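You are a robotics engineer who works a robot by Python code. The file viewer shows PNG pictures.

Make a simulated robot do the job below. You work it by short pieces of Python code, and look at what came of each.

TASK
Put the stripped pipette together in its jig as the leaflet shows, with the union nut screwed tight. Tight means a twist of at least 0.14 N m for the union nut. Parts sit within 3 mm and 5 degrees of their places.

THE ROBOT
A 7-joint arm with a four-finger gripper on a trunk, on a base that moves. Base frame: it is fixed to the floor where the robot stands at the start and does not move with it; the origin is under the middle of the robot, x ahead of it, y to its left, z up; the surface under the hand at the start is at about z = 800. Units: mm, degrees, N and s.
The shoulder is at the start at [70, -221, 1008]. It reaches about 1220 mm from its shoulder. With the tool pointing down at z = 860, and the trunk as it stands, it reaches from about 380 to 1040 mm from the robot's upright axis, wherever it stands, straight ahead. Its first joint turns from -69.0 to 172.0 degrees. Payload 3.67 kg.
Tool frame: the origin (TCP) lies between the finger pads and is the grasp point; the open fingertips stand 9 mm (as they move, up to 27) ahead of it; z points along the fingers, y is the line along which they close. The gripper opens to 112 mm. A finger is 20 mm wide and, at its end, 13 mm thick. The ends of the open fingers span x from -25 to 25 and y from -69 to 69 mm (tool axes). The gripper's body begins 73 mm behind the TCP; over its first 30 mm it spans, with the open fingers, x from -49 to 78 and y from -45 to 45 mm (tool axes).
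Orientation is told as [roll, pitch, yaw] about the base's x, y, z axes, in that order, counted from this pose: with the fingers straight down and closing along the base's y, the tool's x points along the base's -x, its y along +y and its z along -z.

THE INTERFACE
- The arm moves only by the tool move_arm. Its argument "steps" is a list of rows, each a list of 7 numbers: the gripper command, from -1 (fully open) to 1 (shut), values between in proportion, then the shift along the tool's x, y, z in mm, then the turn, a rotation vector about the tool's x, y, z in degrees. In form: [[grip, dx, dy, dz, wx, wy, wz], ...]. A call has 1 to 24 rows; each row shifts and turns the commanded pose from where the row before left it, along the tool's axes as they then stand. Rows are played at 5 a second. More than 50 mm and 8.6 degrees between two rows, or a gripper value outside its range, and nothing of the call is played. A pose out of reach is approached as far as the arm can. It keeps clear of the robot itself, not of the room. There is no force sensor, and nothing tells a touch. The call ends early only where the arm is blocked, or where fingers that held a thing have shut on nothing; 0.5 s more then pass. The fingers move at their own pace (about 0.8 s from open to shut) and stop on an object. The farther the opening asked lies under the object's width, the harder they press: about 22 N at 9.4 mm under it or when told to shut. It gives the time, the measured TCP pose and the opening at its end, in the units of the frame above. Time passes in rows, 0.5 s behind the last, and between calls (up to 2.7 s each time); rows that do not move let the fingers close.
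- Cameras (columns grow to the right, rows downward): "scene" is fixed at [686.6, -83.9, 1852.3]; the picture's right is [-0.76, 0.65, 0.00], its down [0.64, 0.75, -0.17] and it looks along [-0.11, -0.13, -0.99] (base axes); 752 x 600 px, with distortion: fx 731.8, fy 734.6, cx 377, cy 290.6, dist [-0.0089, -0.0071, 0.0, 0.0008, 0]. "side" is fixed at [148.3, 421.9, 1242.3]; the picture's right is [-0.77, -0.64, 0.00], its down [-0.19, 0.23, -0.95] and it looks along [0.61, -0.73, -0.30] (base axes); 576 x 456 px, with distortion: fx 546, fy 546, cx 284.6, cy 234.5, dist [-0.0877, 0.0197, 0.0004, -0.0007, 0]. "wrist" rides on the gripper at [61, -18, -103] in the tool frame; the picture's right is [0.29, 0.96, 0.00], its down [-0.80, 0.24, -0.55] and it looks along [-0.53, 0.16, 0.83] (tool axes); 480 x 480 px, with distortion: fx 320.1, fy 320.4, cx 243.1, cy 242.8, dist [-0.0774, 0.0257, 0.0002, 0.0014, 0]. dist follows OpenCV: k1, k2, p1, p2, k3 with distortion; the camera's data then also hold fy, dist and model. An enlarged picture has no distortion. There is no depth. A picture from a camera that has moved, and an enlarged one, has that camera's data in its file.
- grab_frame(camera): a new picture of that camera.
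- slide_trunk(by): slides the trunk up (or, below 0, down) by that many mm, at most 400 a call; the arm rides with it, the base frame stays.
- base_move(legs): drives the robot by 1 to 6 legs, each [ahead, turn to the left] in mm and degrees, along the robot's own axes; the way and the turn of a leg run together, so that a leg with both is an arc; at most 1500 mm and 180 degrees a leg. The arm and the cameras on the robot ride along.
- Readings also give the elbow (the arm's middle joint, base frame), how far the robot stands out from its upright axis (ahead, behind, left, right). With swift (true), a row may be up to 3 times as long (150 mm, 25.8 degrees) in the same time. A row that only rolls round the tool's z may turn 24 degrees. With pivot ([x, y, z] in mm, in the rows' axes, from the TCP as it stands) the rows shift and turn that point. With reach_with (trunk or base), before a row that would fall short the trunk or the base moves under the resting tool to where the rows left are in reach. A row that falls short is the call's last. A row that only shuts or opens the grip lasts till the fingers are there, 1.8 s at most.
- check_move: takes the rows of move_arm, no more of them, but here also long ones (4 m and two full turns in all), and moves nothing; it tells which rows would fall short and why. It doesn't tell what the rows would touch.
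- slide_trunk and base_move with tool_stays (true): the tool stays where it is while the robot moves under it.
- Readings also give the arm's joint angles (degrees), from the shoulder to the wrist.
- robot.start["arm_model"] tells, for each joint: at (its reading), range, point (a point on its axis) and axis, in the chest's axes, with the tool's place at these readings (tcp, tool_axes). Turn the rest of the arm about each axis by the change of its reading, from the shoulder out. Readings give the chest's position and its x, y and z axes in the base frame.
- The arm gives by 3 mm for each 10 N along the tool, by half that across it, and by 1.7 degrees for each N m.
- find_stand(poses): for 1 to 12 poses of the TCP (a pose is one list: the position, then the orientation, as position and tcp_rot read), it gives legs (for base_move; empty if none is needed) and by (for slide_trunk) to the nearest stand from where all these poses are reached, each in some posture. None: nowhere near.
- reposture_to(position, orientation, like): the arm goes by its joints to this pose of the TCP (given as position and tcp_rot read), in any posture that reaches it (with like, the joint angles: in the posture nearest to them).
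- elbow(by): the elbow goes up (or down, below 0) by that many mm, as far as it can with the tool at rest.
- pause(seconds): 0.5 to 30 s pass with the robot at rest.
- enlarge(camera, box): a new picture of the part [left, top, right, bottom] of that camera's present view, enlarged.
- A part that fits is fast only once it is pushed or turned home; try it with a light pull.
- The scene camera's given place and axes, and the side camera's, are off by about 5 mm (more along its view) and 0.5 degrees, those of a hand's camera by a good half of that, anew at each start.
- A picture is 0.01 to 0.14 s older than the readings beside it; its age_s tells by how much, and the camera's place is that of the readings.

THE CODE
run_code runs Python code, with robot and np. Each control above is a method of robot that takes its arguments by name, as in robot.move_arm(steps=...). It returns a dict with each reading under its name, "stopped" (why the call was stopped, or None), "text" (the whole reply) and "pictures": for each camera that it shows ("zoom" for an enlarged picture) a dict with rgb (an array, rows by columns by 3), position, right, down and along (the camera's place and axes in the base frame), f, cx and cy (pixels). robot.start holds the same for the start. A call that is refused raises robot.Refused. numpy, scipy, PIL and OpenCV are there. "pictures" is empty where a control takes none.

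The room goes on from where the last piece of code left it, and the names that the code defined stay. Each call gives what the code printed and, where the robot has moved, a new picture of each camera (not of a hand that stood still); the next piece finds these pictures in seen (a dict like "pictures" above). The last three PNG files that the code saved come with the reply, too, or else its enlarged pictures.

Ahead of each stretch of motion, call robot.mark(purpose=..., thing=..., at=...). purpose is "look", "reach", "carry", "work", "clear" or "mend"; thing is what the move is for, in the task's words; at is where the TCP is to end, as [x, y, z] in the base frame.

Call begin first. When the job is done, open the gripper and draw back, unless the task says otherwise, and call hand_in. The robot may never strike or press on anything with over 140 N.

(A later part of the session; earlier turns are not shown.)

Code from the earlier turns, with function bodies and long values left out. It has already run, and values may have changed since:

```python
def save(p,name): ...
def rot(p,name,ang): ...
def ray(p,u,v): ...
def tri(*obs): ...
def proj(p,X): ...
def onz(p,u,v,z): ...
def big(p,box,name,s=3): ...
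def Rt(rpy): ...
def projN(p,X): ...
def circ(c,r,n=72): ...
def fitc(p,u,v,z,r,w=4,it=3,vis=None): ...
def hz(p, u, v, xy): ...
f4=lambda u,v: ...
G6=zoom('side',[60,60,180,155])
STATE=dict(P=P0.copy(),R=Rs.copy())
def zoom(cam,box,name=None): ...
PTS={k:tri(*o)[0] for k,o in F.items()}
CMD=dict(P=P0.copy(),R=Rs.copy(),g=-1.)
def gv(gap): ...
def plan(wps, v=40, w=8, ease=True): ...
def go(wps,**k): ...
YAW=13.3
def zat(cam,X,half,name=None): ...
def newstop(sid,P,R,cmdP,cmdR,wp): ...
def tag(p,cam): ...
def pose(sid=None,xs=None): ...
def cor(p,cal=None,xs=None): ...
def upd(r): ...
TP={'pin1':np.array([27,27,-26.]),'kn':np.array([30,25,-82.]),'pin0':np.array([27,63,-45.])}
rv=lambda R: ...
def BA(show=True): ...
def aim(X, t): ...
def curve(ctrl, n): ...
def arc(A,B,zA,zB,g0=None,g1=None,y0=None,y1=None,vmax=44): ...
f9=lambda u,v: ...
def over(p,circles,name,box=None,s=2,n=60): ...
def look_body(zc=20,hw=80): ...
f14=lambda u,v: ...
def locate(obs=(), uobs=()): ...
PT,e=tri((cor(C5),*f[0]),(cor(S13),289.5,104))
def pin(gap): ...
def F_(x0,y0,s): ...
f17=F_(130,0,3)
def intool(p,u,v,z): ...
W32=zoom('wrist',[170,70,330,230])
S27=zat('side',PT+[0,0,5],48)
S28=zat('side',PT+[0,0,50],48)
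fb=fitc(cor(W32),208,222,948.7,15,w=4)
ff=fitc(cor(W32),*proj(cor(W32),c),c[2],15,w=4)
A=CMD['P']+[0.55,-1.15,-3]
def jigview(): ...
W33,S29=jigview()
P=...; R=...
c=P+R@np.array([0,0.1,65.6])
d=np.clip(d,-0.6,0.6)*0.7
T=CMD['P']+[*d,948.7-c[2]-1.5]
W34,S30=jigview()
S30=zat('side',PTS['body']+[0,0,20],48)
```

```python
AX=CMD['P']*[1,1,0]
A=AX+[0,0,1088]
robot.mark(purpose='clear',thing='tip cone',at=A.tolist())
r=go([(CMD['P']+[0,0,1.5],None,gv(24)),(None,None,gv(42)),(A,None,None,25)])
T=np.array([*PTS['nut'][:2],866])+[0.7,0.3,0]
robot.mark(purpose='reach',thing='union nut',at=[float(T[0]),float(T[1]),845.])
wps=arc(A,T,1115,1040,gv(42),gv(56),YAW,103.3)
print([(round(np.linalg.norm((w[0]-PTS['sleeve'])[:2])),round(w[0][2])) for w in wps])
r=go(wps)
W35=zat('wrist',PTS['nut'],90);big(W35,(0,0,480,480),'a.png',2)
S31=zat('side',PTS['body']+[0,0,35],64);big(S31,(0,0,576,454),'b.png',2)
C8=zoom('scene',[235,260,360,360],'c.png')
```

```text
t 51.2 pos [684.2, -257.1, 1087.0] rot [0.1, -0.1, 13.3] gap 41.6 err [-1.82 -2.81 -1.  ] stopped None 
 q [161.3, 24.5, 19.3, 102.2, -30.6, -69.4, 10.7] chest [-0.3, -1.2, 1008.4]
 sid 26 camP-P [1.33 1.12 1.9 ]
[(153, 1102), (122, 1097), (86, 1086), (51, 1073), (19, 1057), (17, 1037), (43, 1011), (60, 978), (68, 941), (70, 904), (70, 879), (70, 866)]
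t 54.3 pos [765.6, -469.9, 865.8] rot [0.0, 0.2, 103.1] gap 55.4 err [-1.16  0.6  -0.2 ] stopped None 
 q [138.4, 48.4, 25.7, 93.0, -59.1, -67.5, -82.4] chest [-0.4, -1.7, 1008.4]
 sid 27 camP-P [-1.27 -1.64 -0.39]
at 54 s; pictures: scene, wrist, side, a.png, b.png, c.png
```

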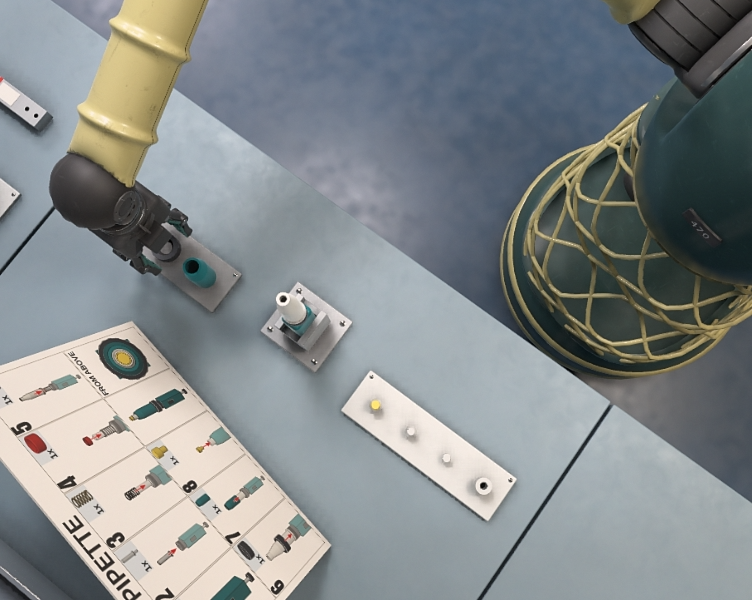

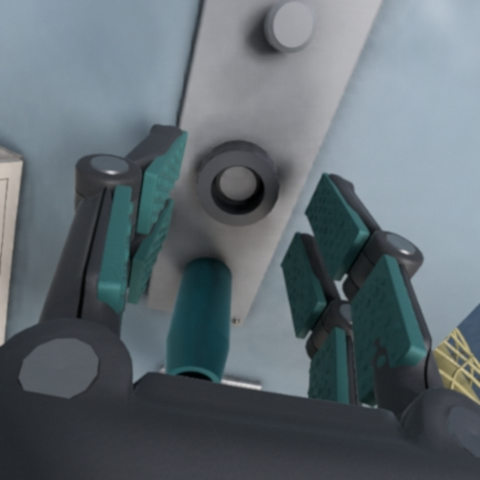

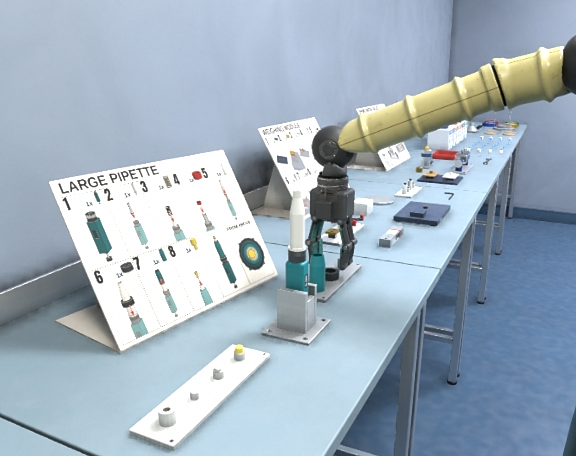

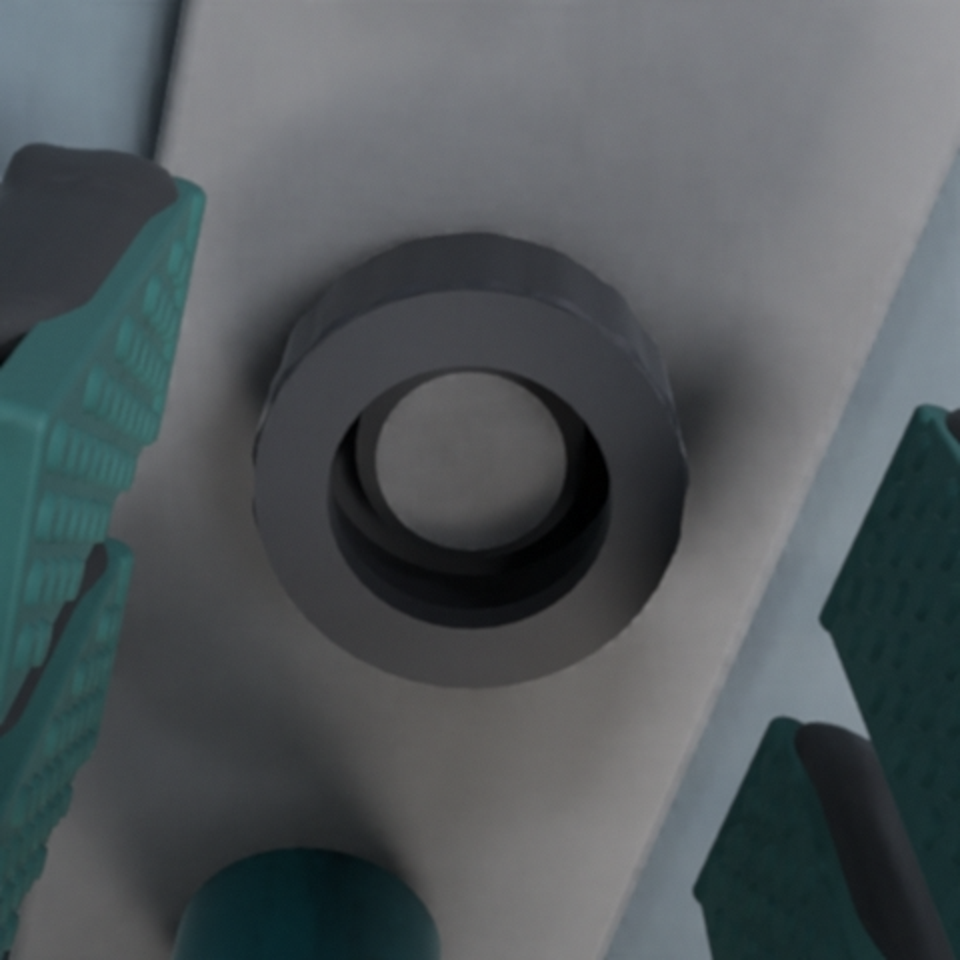

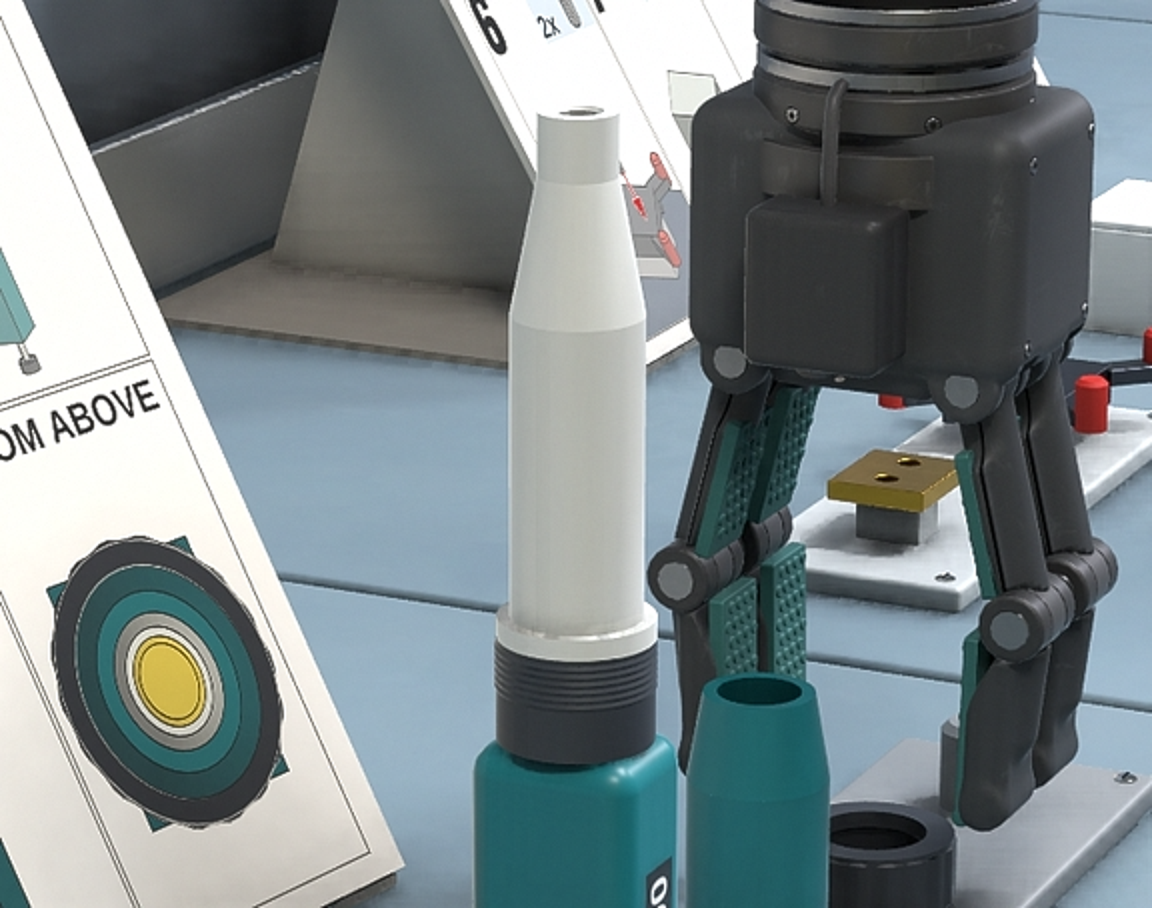

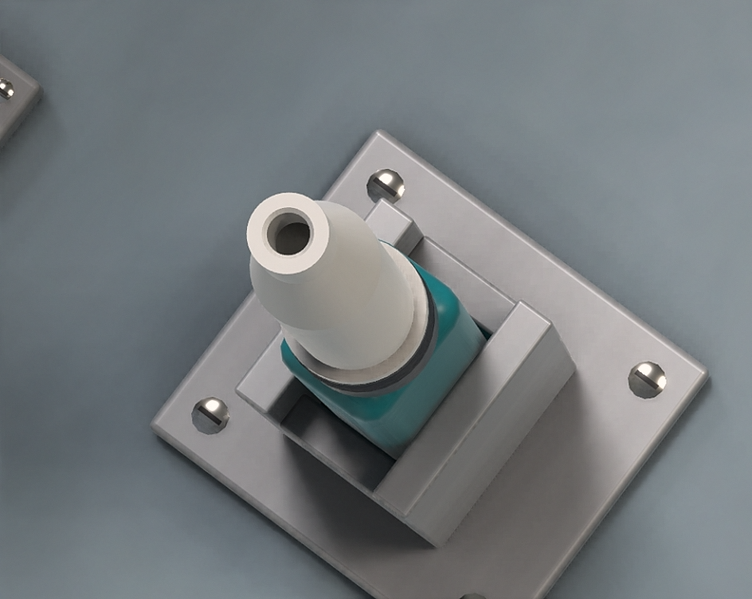

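```python
fn=fitc(cor(W35),235,248,825.45,12.8,w=4);print(fn)
TP['tmp']=pin(55.4)*[-1,1,1]+[0,0.5,0];TP['tmp2']=TP['kn']*[-1,1,1]
P,R=locate([('nut',W35,*fn[0],1)],[('tmp',-1,S31,337,290,1),('tmp',1,S31,504.5,316,1),('tmp2',-1,S31,364.5,181,1),('tmp2',1,S31,480.5,195.5,1)]);del TP['tmp'],TP['tmp2']
print(R.T@(PTS['nut']-P))
f=fitc(cor(C8),288,233,1048.7,7.5,w=3);CT_,e=tri((cor(C8),*f[0]),(cor(S31),289.5,56));print(f,CT_,e)
# lip thickness from the lower edge of the hole
for z in (821,821.5,822,822.5): print(z,2*projN(cor(W35),circ([*PTS['nut'][:2],z],12.8))[:,1].max())
P0_,R0_=pose(0)
for uv in [(450,376),(630,369),(790,361)]:
    o,d=ray(cor(G6),uv[0]/2,uv[1]/2);o=R0_.T@(o-P0_);d=R0_.T@d;print([o+d*(x-o[0])/d[0] for x in(22,12)])
```

```text
(array([234.3, 251.4]), np.float64(25.967863025019092), np.float64(0.0077187968187404365), np.int64(68))
located [ 765.53 -471.31  864.7 ] vs cmd [-1.24 -0.81 -1.3 ] res [ 3.11 -0.45  1.78  0.62 -0.04 -0.55  1.39 -0.41  1.48 -0.03]
[-0.52 -0.64 39.24]
(array([287.36, 233.02]), np.float64(15.053563840009307), np.float64(0.010425959776247495), np.int64(71)) [ 684.84 -253.85 1048.49] [-0.01 -0.01  0.  ]
821 604.4048820695434
821.5 606.8196158308125
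822 609.2468087019258
822.5 611.6865573587066
[array([ 22.  ,  19.2 , -74.69]), array([ 12.  ,  12.8 , -74.09])]
[array([ 22.  ,   0.45, -74.52]), array([ 12.  ,  -6.4 , -73.91])]
[array([ 22.  , -17.23, -74.52]), array([ 12.  , -24.51, -73.91])]
at 54 s; pictures: none, as the robot has not moved
```

```python
T=CMD['P']*[1,1,0]+[0.5,0.4,845.0]
r=go([(T+[0,0,4],None,gv(52),9),(T,None,gv(48),2)])
W36=zat('wrist',PTS['nut'],90);big(W36,(0,0,480,480),'a.png',2)
S32=zat('side',PTS['nut']+[0,0,45],48);big(S32,(0,0,576,454),'b.png',2)
fn=fitc(cor(W36),*proj(cor(W36),PTS['nut']),825.45,12.9,w=10,it=5);print(fn)
```

```text
t 56.0 pos [765.6, -470.1, 845.6] rot [0.0, 0.0, 103.2] gap 46.8 err [-1.66  0.    0.6 ] stopped None 
 q [136.9, 48.6, 25.9, 93.2, -59.7, -66.3, -82.0] chest [-0.1, -0.3, 1006.5]
 sid 28 camP-P [-1.67  0.52  1.46]
(array([236.65, 245.47]), np.float64(25.703477846368138), np.float64(0.02982799363769395), np.int64(65))
at 56 s; pictures: scene, wrist, side, a.png, b.png
```

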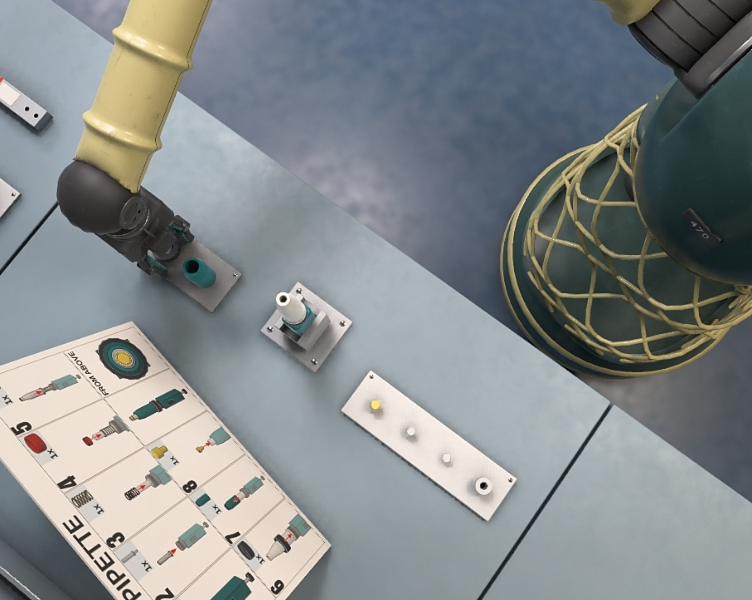

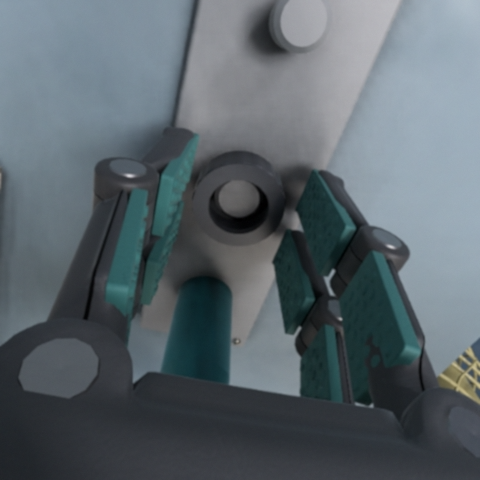

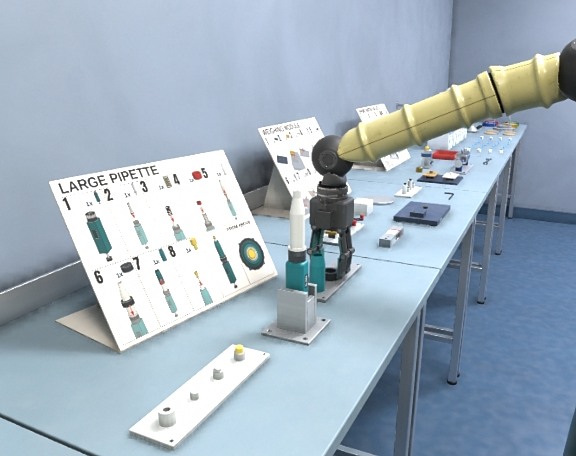

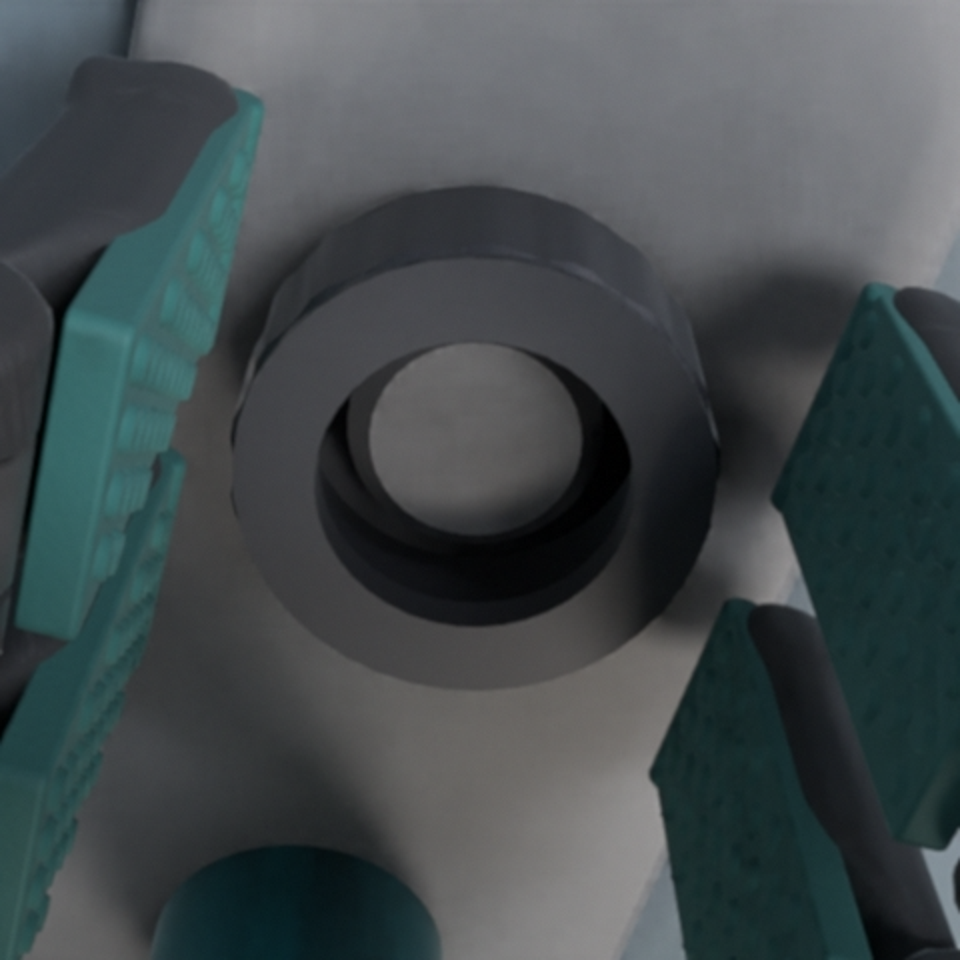

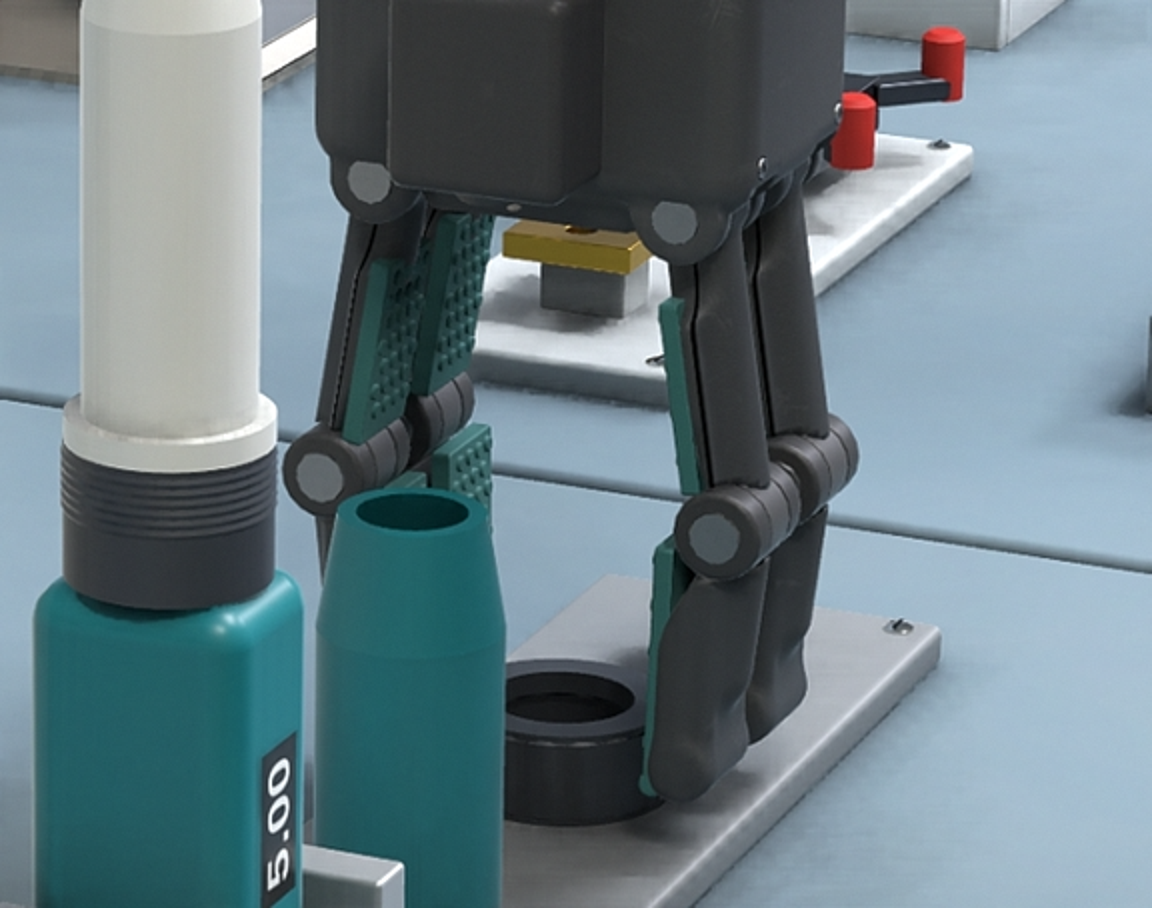

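```python
TP['tmp']=pin(46.8)*[-1,1,1]+[0,0.5,0];TP['tmp2']=TP['kn']*[-1,1,1]
P,R=locate([('nut',W36,*fn[0],0.5)],[('tmp',-1,S32,318.5/2,478/2,1),('tmp',1,S32,713.5/2,538.5/2,1),('tmp2',-1,S32,369/2,182/2,1),('tmp2',1,S32,674/2,222/2,1)]);del TP['tmp'],TP['tmp2']
t=R.T@(PTS['nut']-P);print(t)
d=R@(t-[0,0,19.6]);print(d)
d=d if np.linalg.norm(d)>0.8 else 0*d
assert np.linalg.norm(d)<3
r=go([(CMD['P']+d,None,gv(42)),(None,None,gv(36)),(None,None,gv(26)),(None,None,None)])
W37=zoom('wrist',[150,110,330,290]);big(W37,(0,0,480,480),'a.png',2)
S33=zat('side',PTS['nut']+[0,0,45],48);big(S33,(0,0,576,454),'b.png',2)
```

```text
located [ 765.36 -470.64  845.46] vs cmd [-1.9  -0.54  0.46] res [ 1.51 -0.24  2.48  0.17  0.88  0.27  1.79 -0.38  2.73  0.06]
[ 0.32 -0.69 20.01]
[ 0.74 -0.15 -0.41]
t 57.3 pos [767.1, -469.2, 845.4] rot [0.0, -0.1, 103.2] gap 36.2 err [-0.9   1.05  0.81] stopped None 
 q [136.7, 48.5, 26.0, 92.9, -59.5, -66.4, -82.2] chest [-0.1, -0.2, 1006.5]
 sid 29 camP-P [-1.14  0.03  2.03]
at 57 s; pictures: scene, wrist, side, a.png, b.png
```

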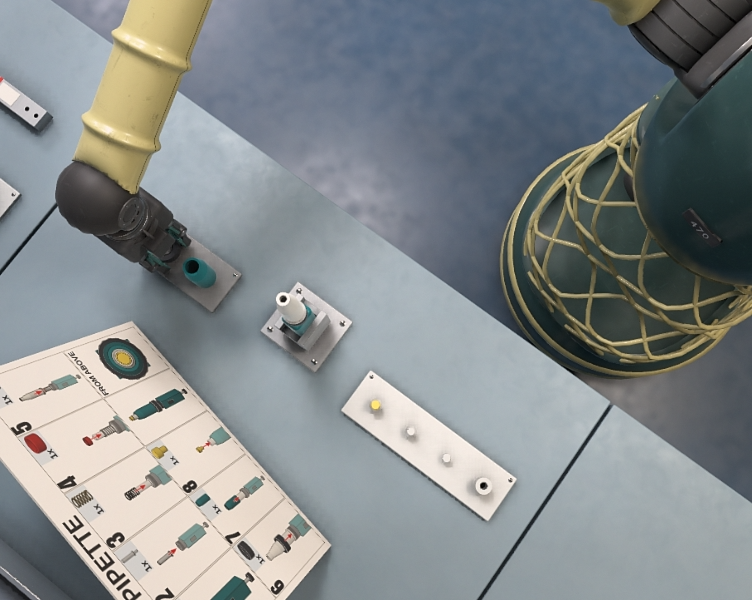

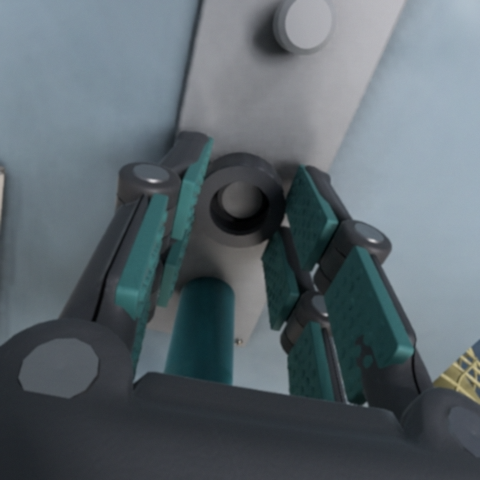

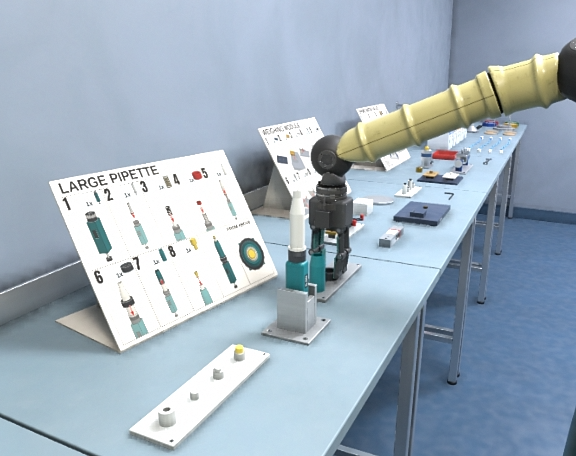

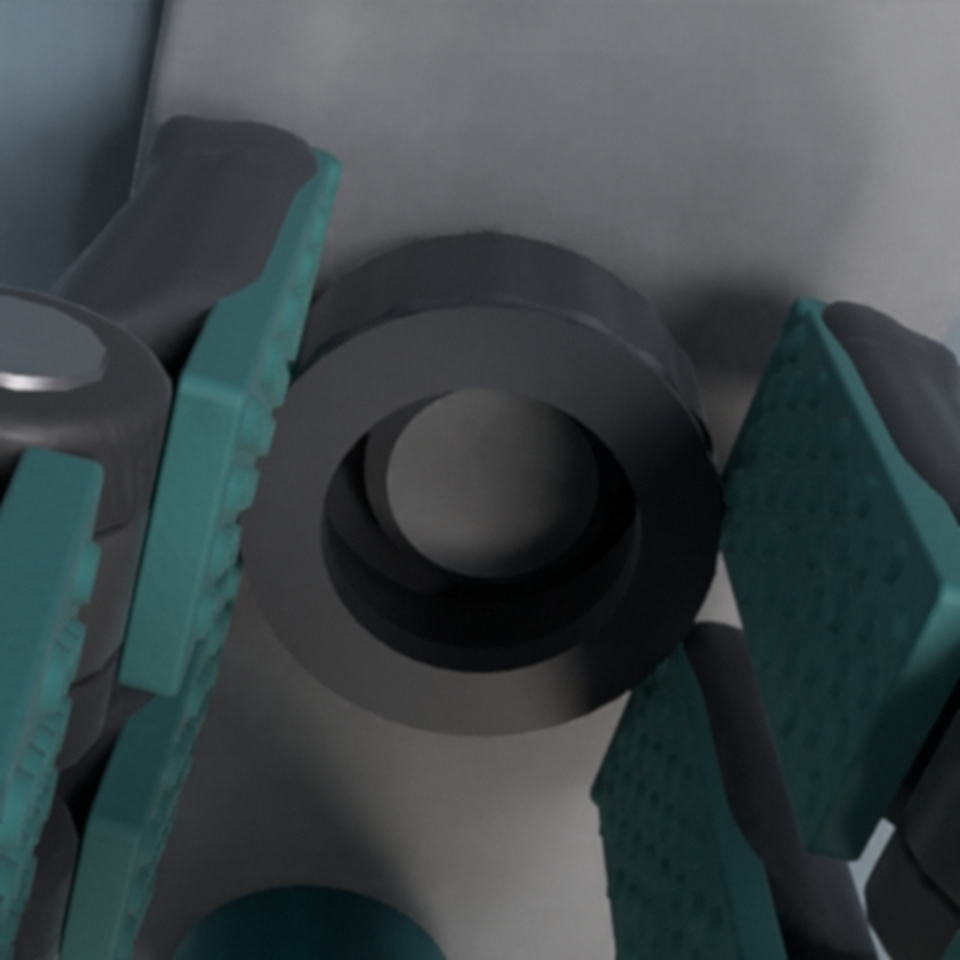

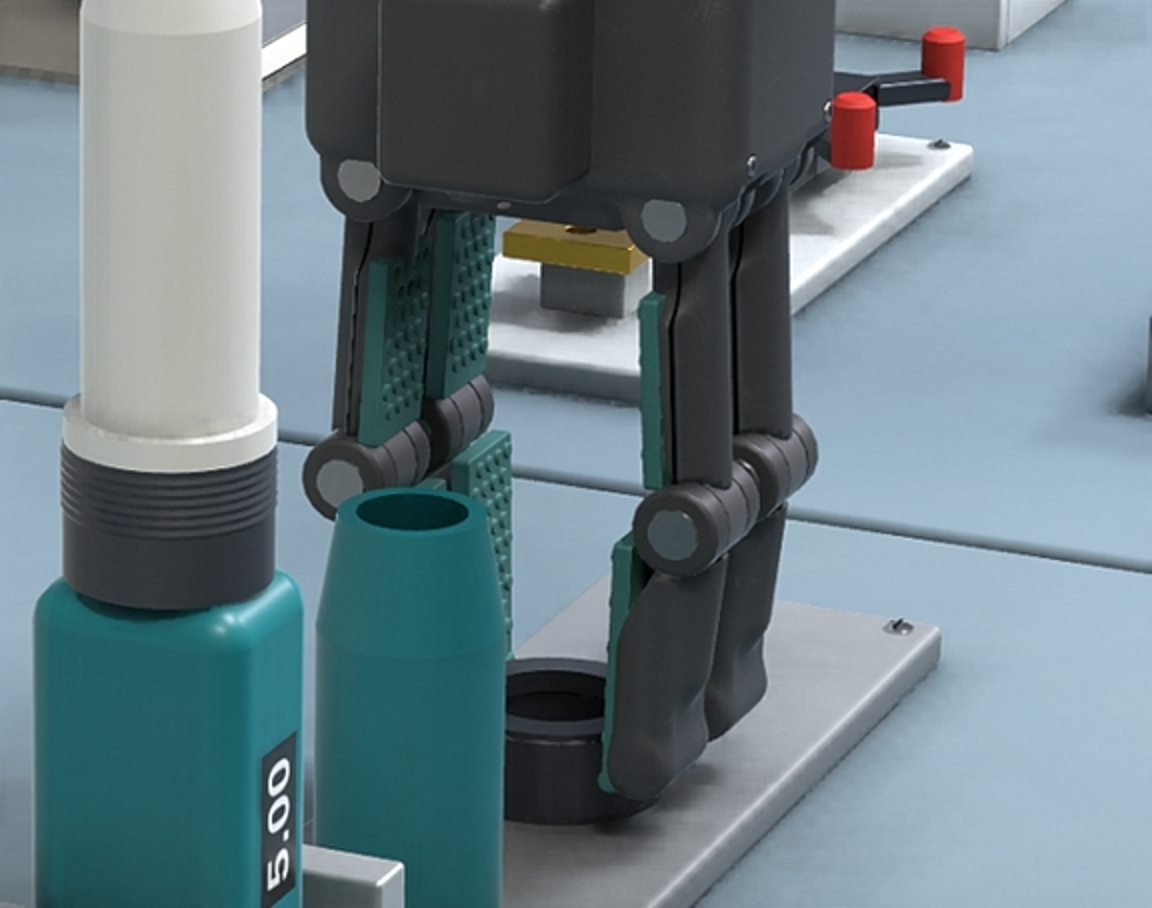

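```python
T=AX+[0,0,1056]
A=CMD['P']+[0,0,24]
wps=[(A,None,None,12)]+arc(A,T+[0,0,50],1140,1150,None,None,103.3,178.3)+[(T+[0,0,38],None,None),(T,None,None,10)]
print([(round(np.linalg.norm((w[0]-PTS['sleeve'])[:2])),round(np.linalg.norm((w[0]-AX)[:2])),round(w[0][2])) for w in wps])
rows,_=plan(wps);c=robot.check_move(steps=rows)['text'];print(len(rows),c)
assert 'every row' in c
robot.mark(purpose='carry',thing='union nut',at=[float(T[0]),float(T[1]),985.])
r=go(wps)
W38=zoom('wrist',[150,110,330,290]);big(W38,(0,0,480,480),'a.png',2)
S34=zat('side',PT+[0,0,45],48);big(S34,(130,0,430,454),'b.png',3)
W39=zoom('wrist',[170,30,330,190]);big(W39,(0,0,480,480),'c.png',2)
print({k:2*proj(cor(W39),PTS[k]) for k in('j1','j2','j3','j4')})
```

```text
[(70, 231, 869), (70, 231, 889), (70, 231, 923), (69, 230, 964), (66, 227, 1004), (59, 220, 1044), (43, 204, 1082), (17, 176, 1111), (23, 140, 1129), (62, 100, 1138), (102, 60, 1141), (142, 19, 1137), (161, 1, 1120), (162, 0, 1106), (162, 0, 1094), (162, 0, 1056)]
20 every row is in reach
t 61.7 pos [683.7, -253.8, 1056.5] rot [-0.2, 0.0, 178.3] gap 36.2 err [-2.32  0.49  0.5 ] stopped None 
 q [145.6, 43.6, 46.3, 104.5, -53.8, -82.4, -135.1] chest [-0.5, -0.7, 1009.4]
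 sid 30 camP-P [-0.74 -0.77  1.55]
{'j1': array([635.16, 667.05]), 'j2': array([219.62, 652.46]), 'j3': array([205.42, 239.24]), 'j4': array([672.67, 255.78])}
at 62 s; pictures: scene, wrist, side, a.png, b.png, c.png
```

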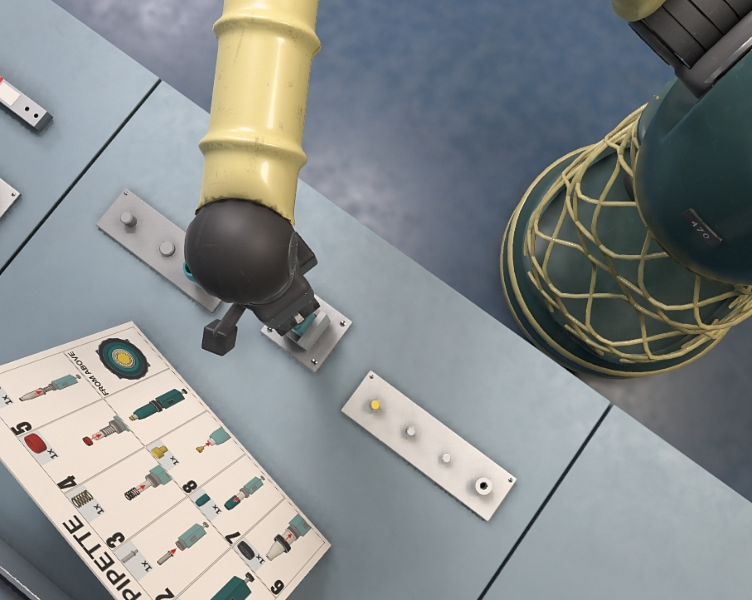

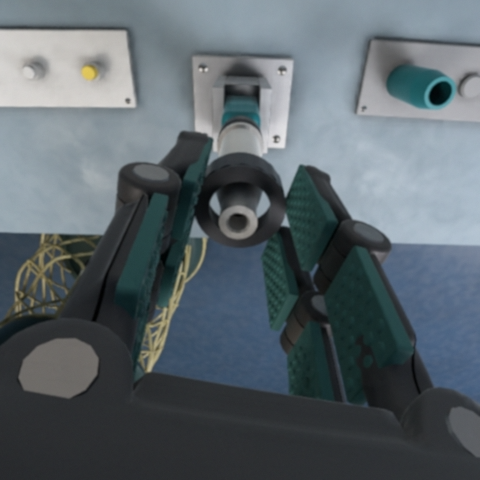

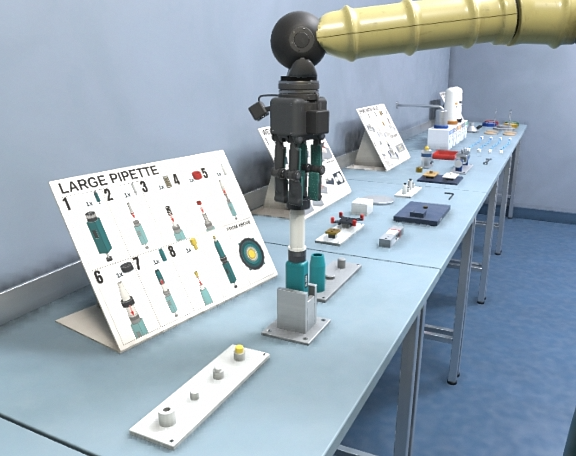

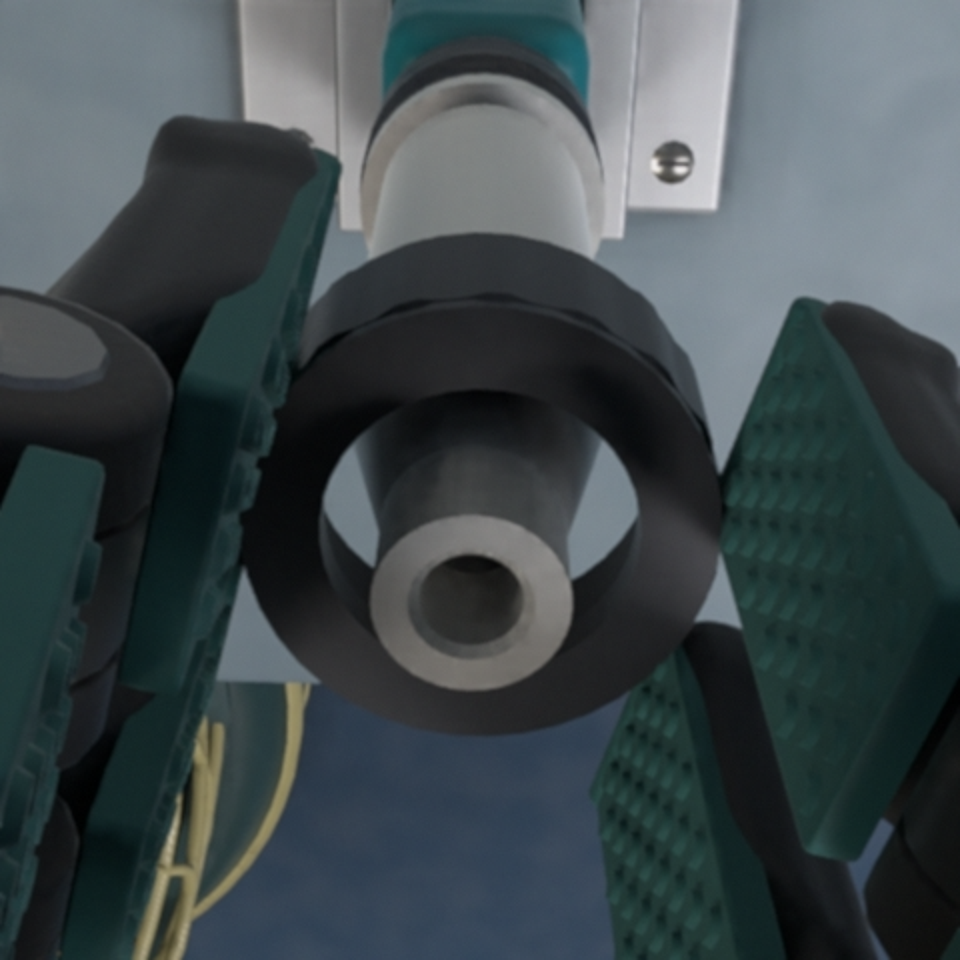

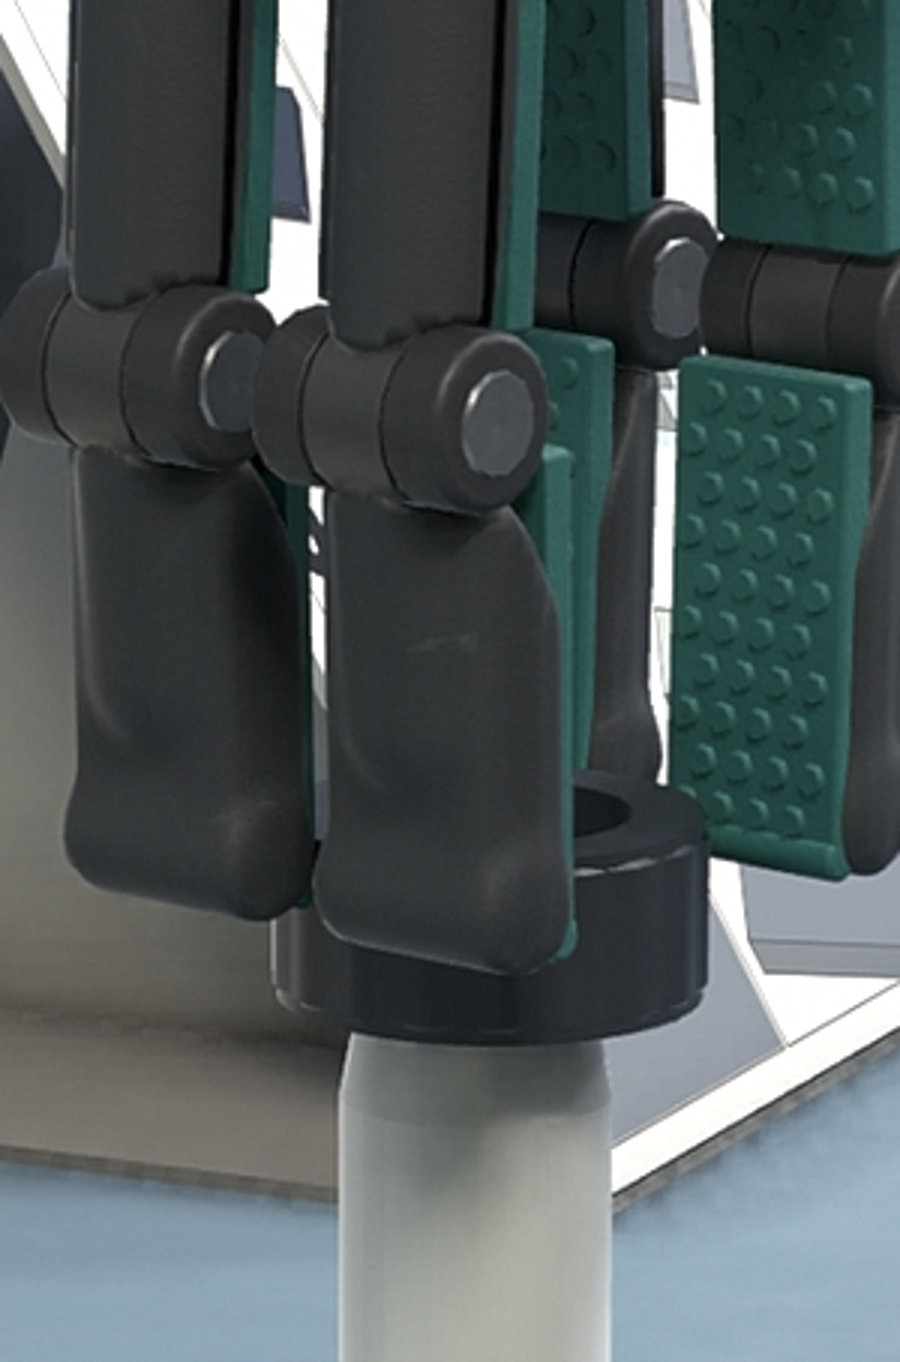

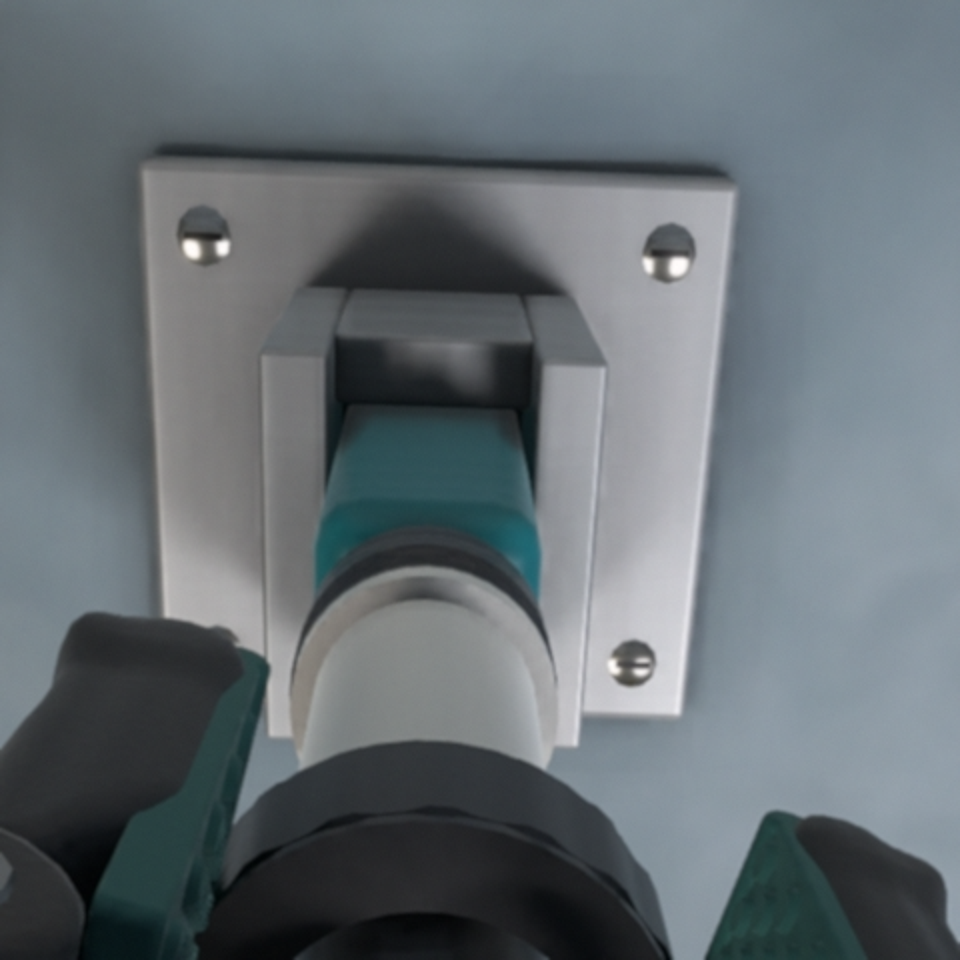

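```python
PTS['ctop']=CT_
fc=fitc(cor(W38),236,301,1048.5,7.5,w=3);print(fc,STATE['r']['elbow'])
TP['tmp']=np.array([0,0,36.8]);TP['tmp2']=pin(36.2)*[-1,1,1]+[0,0.5,0]
P,R=locate([('ctop',W38,*fc[0],1),('j3',W39,102,118,1),('j4',W39,334.3,126.5,1),('j1',W39,316,331.7,1)],[('tmp',1,S34,*f17(490,990),1.5),('tmp2',-1,S34,*f17(498,423),1.5)]);del TP['tmp'],TP['tmp2']
fn=fitc(cor(W38),240,265,P[2]-20.3,12.85,w=3);nt=intool(W38,*fn[0],20.3);print(fn,nt,P+R@nt,CT_,rv(R@CMD['R'].T))
print([hz(cor(S34),*f17(*a),CT_[:2]) for a in[(272,960),(708,960),(338,1200),(611,1200),(708,825),(705,995)]])
```

```text
(array([235.24, 302.4 ]), np.float64(15.137484066034911), np.float64(0.00619562671298457), np.int64(71)) [315.6, -562.3, 1322.4]
located [ 684.08 -254.82 1057.05] vs cmd [-1.94 -0.53  1.05] res [ 0.63 -5.65 -1.17  0.34 -0.01  0.2  -0.3   0.56  0.06  0.51 -1.57  0.82]
(array([239.74, 269.13]), np.float64(26.09922410272793), np.float64(0.03710842122668989), np.int64(38)) [-0.59 -0.03 20.3 ] [ 683.45 -254.68 1036.76] [ 684.84 -253.85 1048.49] [0.27 0.11 0.01]
[array([ -18.88, 1023.29]), array([  21.01, 1023.45]), array([ -12.82, 1000.51]), array([  12.35, 1000.63]), array([  20.86, 1036.12]), array([  20.77, 1020.15])]
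at 62 s; pictures: none, as the robot has not moved
```

```python
A=CMD['P']+[0.8,0.8,-8]
r=go([(A,None,None),(A+[0,0,-22],None,None,5.5),(A+[0,0,-52],None,None,10)])
W40=zoom('wrist',[130,100,350,320]);big(W40,(0,0,480,480),'a.png',2)
S35=zat('side',PTS['body']+[0,0,35],48);big(S35,(130,0,450,454),'b.png',3)
```

```text
t 63.7 pos [685.2, -254.9, 996.3] rot [-0.2, 0.0, 178.3] gap 36.2 err [-1.62 -1.41  0.3 ] stopped None 
 q [142.6, 44.3, 44.5, 107.4, -57.0, -77.6, -133.6] chest [-0.5, -0.6, 1008.3]
 sid 31 camP-P [-0.93 -0.62  1.54]
at 64 s; pictures: scene, wrist, side, a.png, b.png
```

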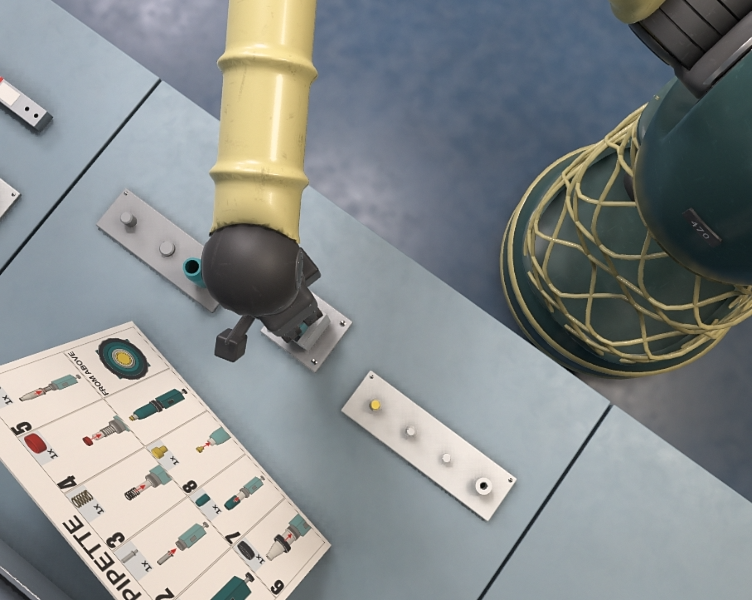

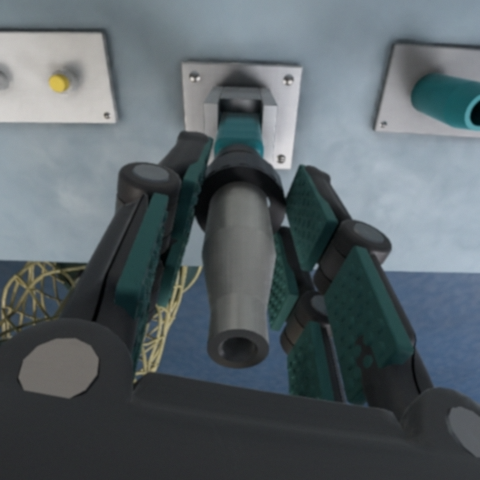

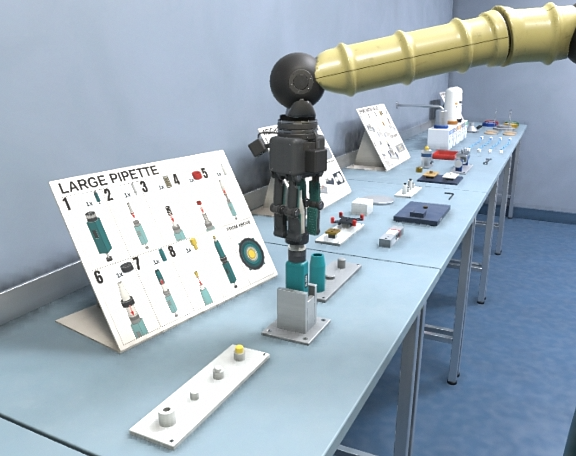

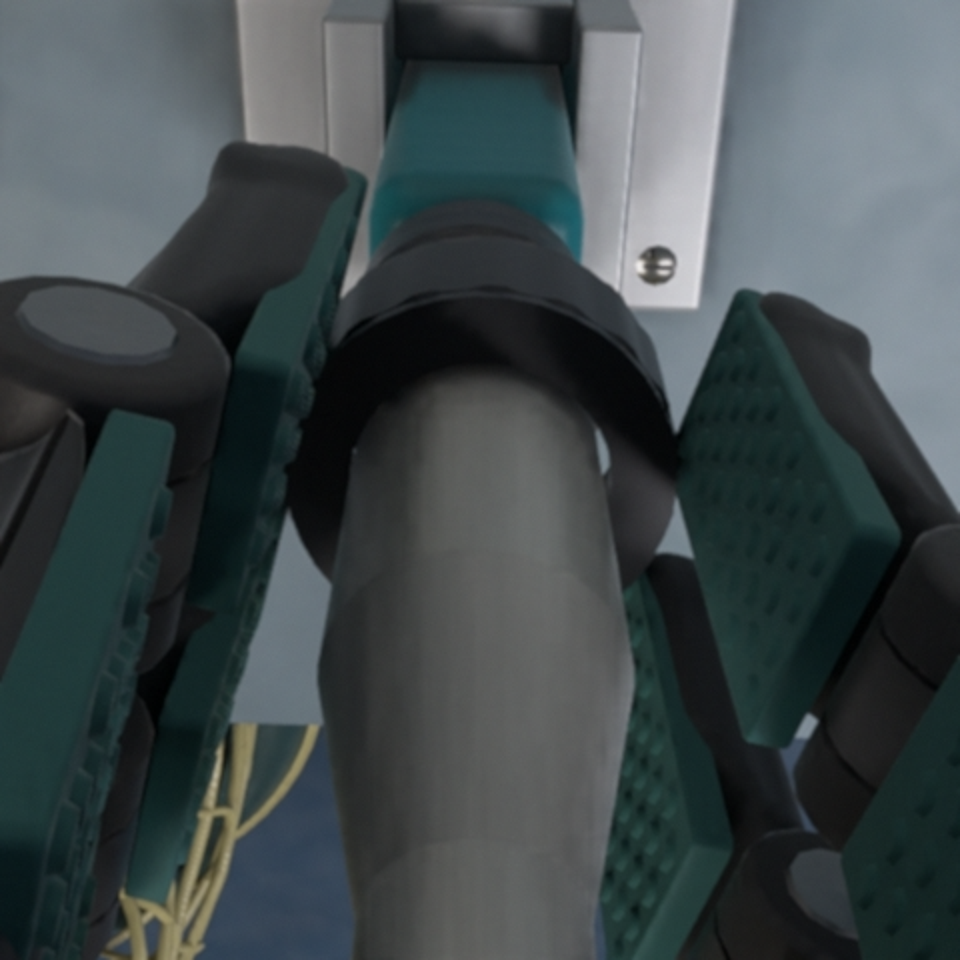

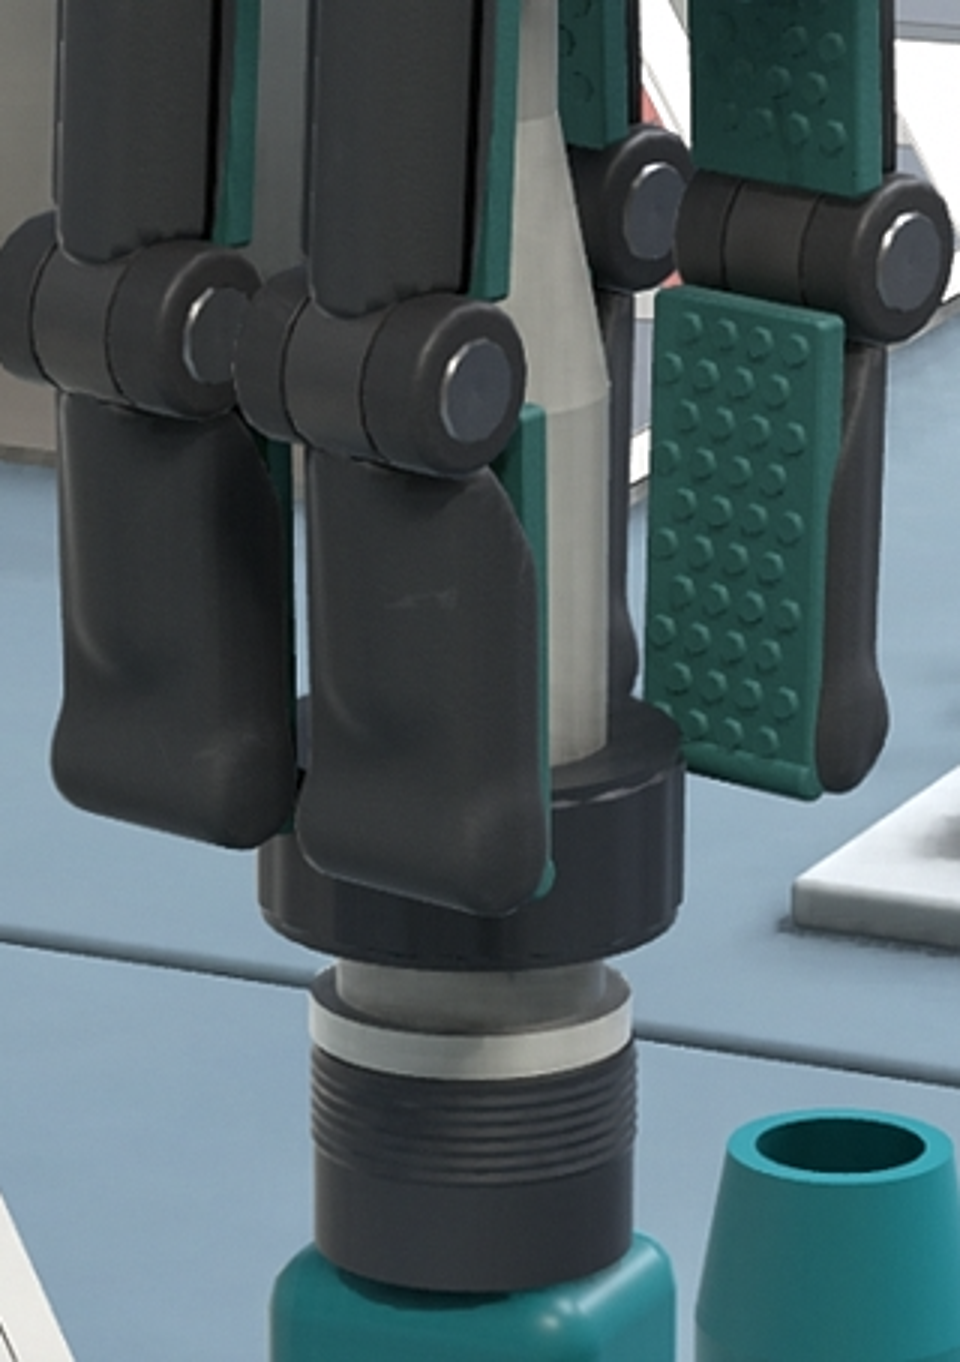

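```python
SC=cor(S35)['position'];un_=(PTS['body']-SC)*[1,1,0];un_/=np.linalg.norm(un_)
def zfront(p,u,v,r_): return hz(cor(p),u,v,(PTS['body']-un_*r_)[:2])[1]
zb=zfront(S35,*f17(471,971),19.3);print(zb,zfront(S35,*f17(471,1079),15))
T=CMD['P']+[-0.2,0.45,946.2-zb]
r=go([(T+[0,0,10],None,None),(T,None,None,2.5)])
S36=zat('side',PTS['body']+[0,0,35],48);big(S36,(130,0,450,454),'b.png',3)
W41=zoom('wrist',[130,100,350,320]);big(W41,(0,0,480,480),'a.png',2);print(CMD['P'])
```

```text
961.4399937414098 949.5411527538263
t 65.1 pos [685.0, -254.0, 982.8] rot [-0.2, -0.1, 178.3] gap 36.2 err [-1.62 -0.96  2.04] stopped None 
 q [141.9, 44.2, 43.9, 108.1, -57.7, -76.3, -133.1] chest [-0.8, -0.4, 1008.3]
 sid 32 camP-P [-0.86  0.29  1.51]
[ 686.62 -253.04  980.76]
at 65 s; pictures: scene, wrist, side, b.png, a.png
```

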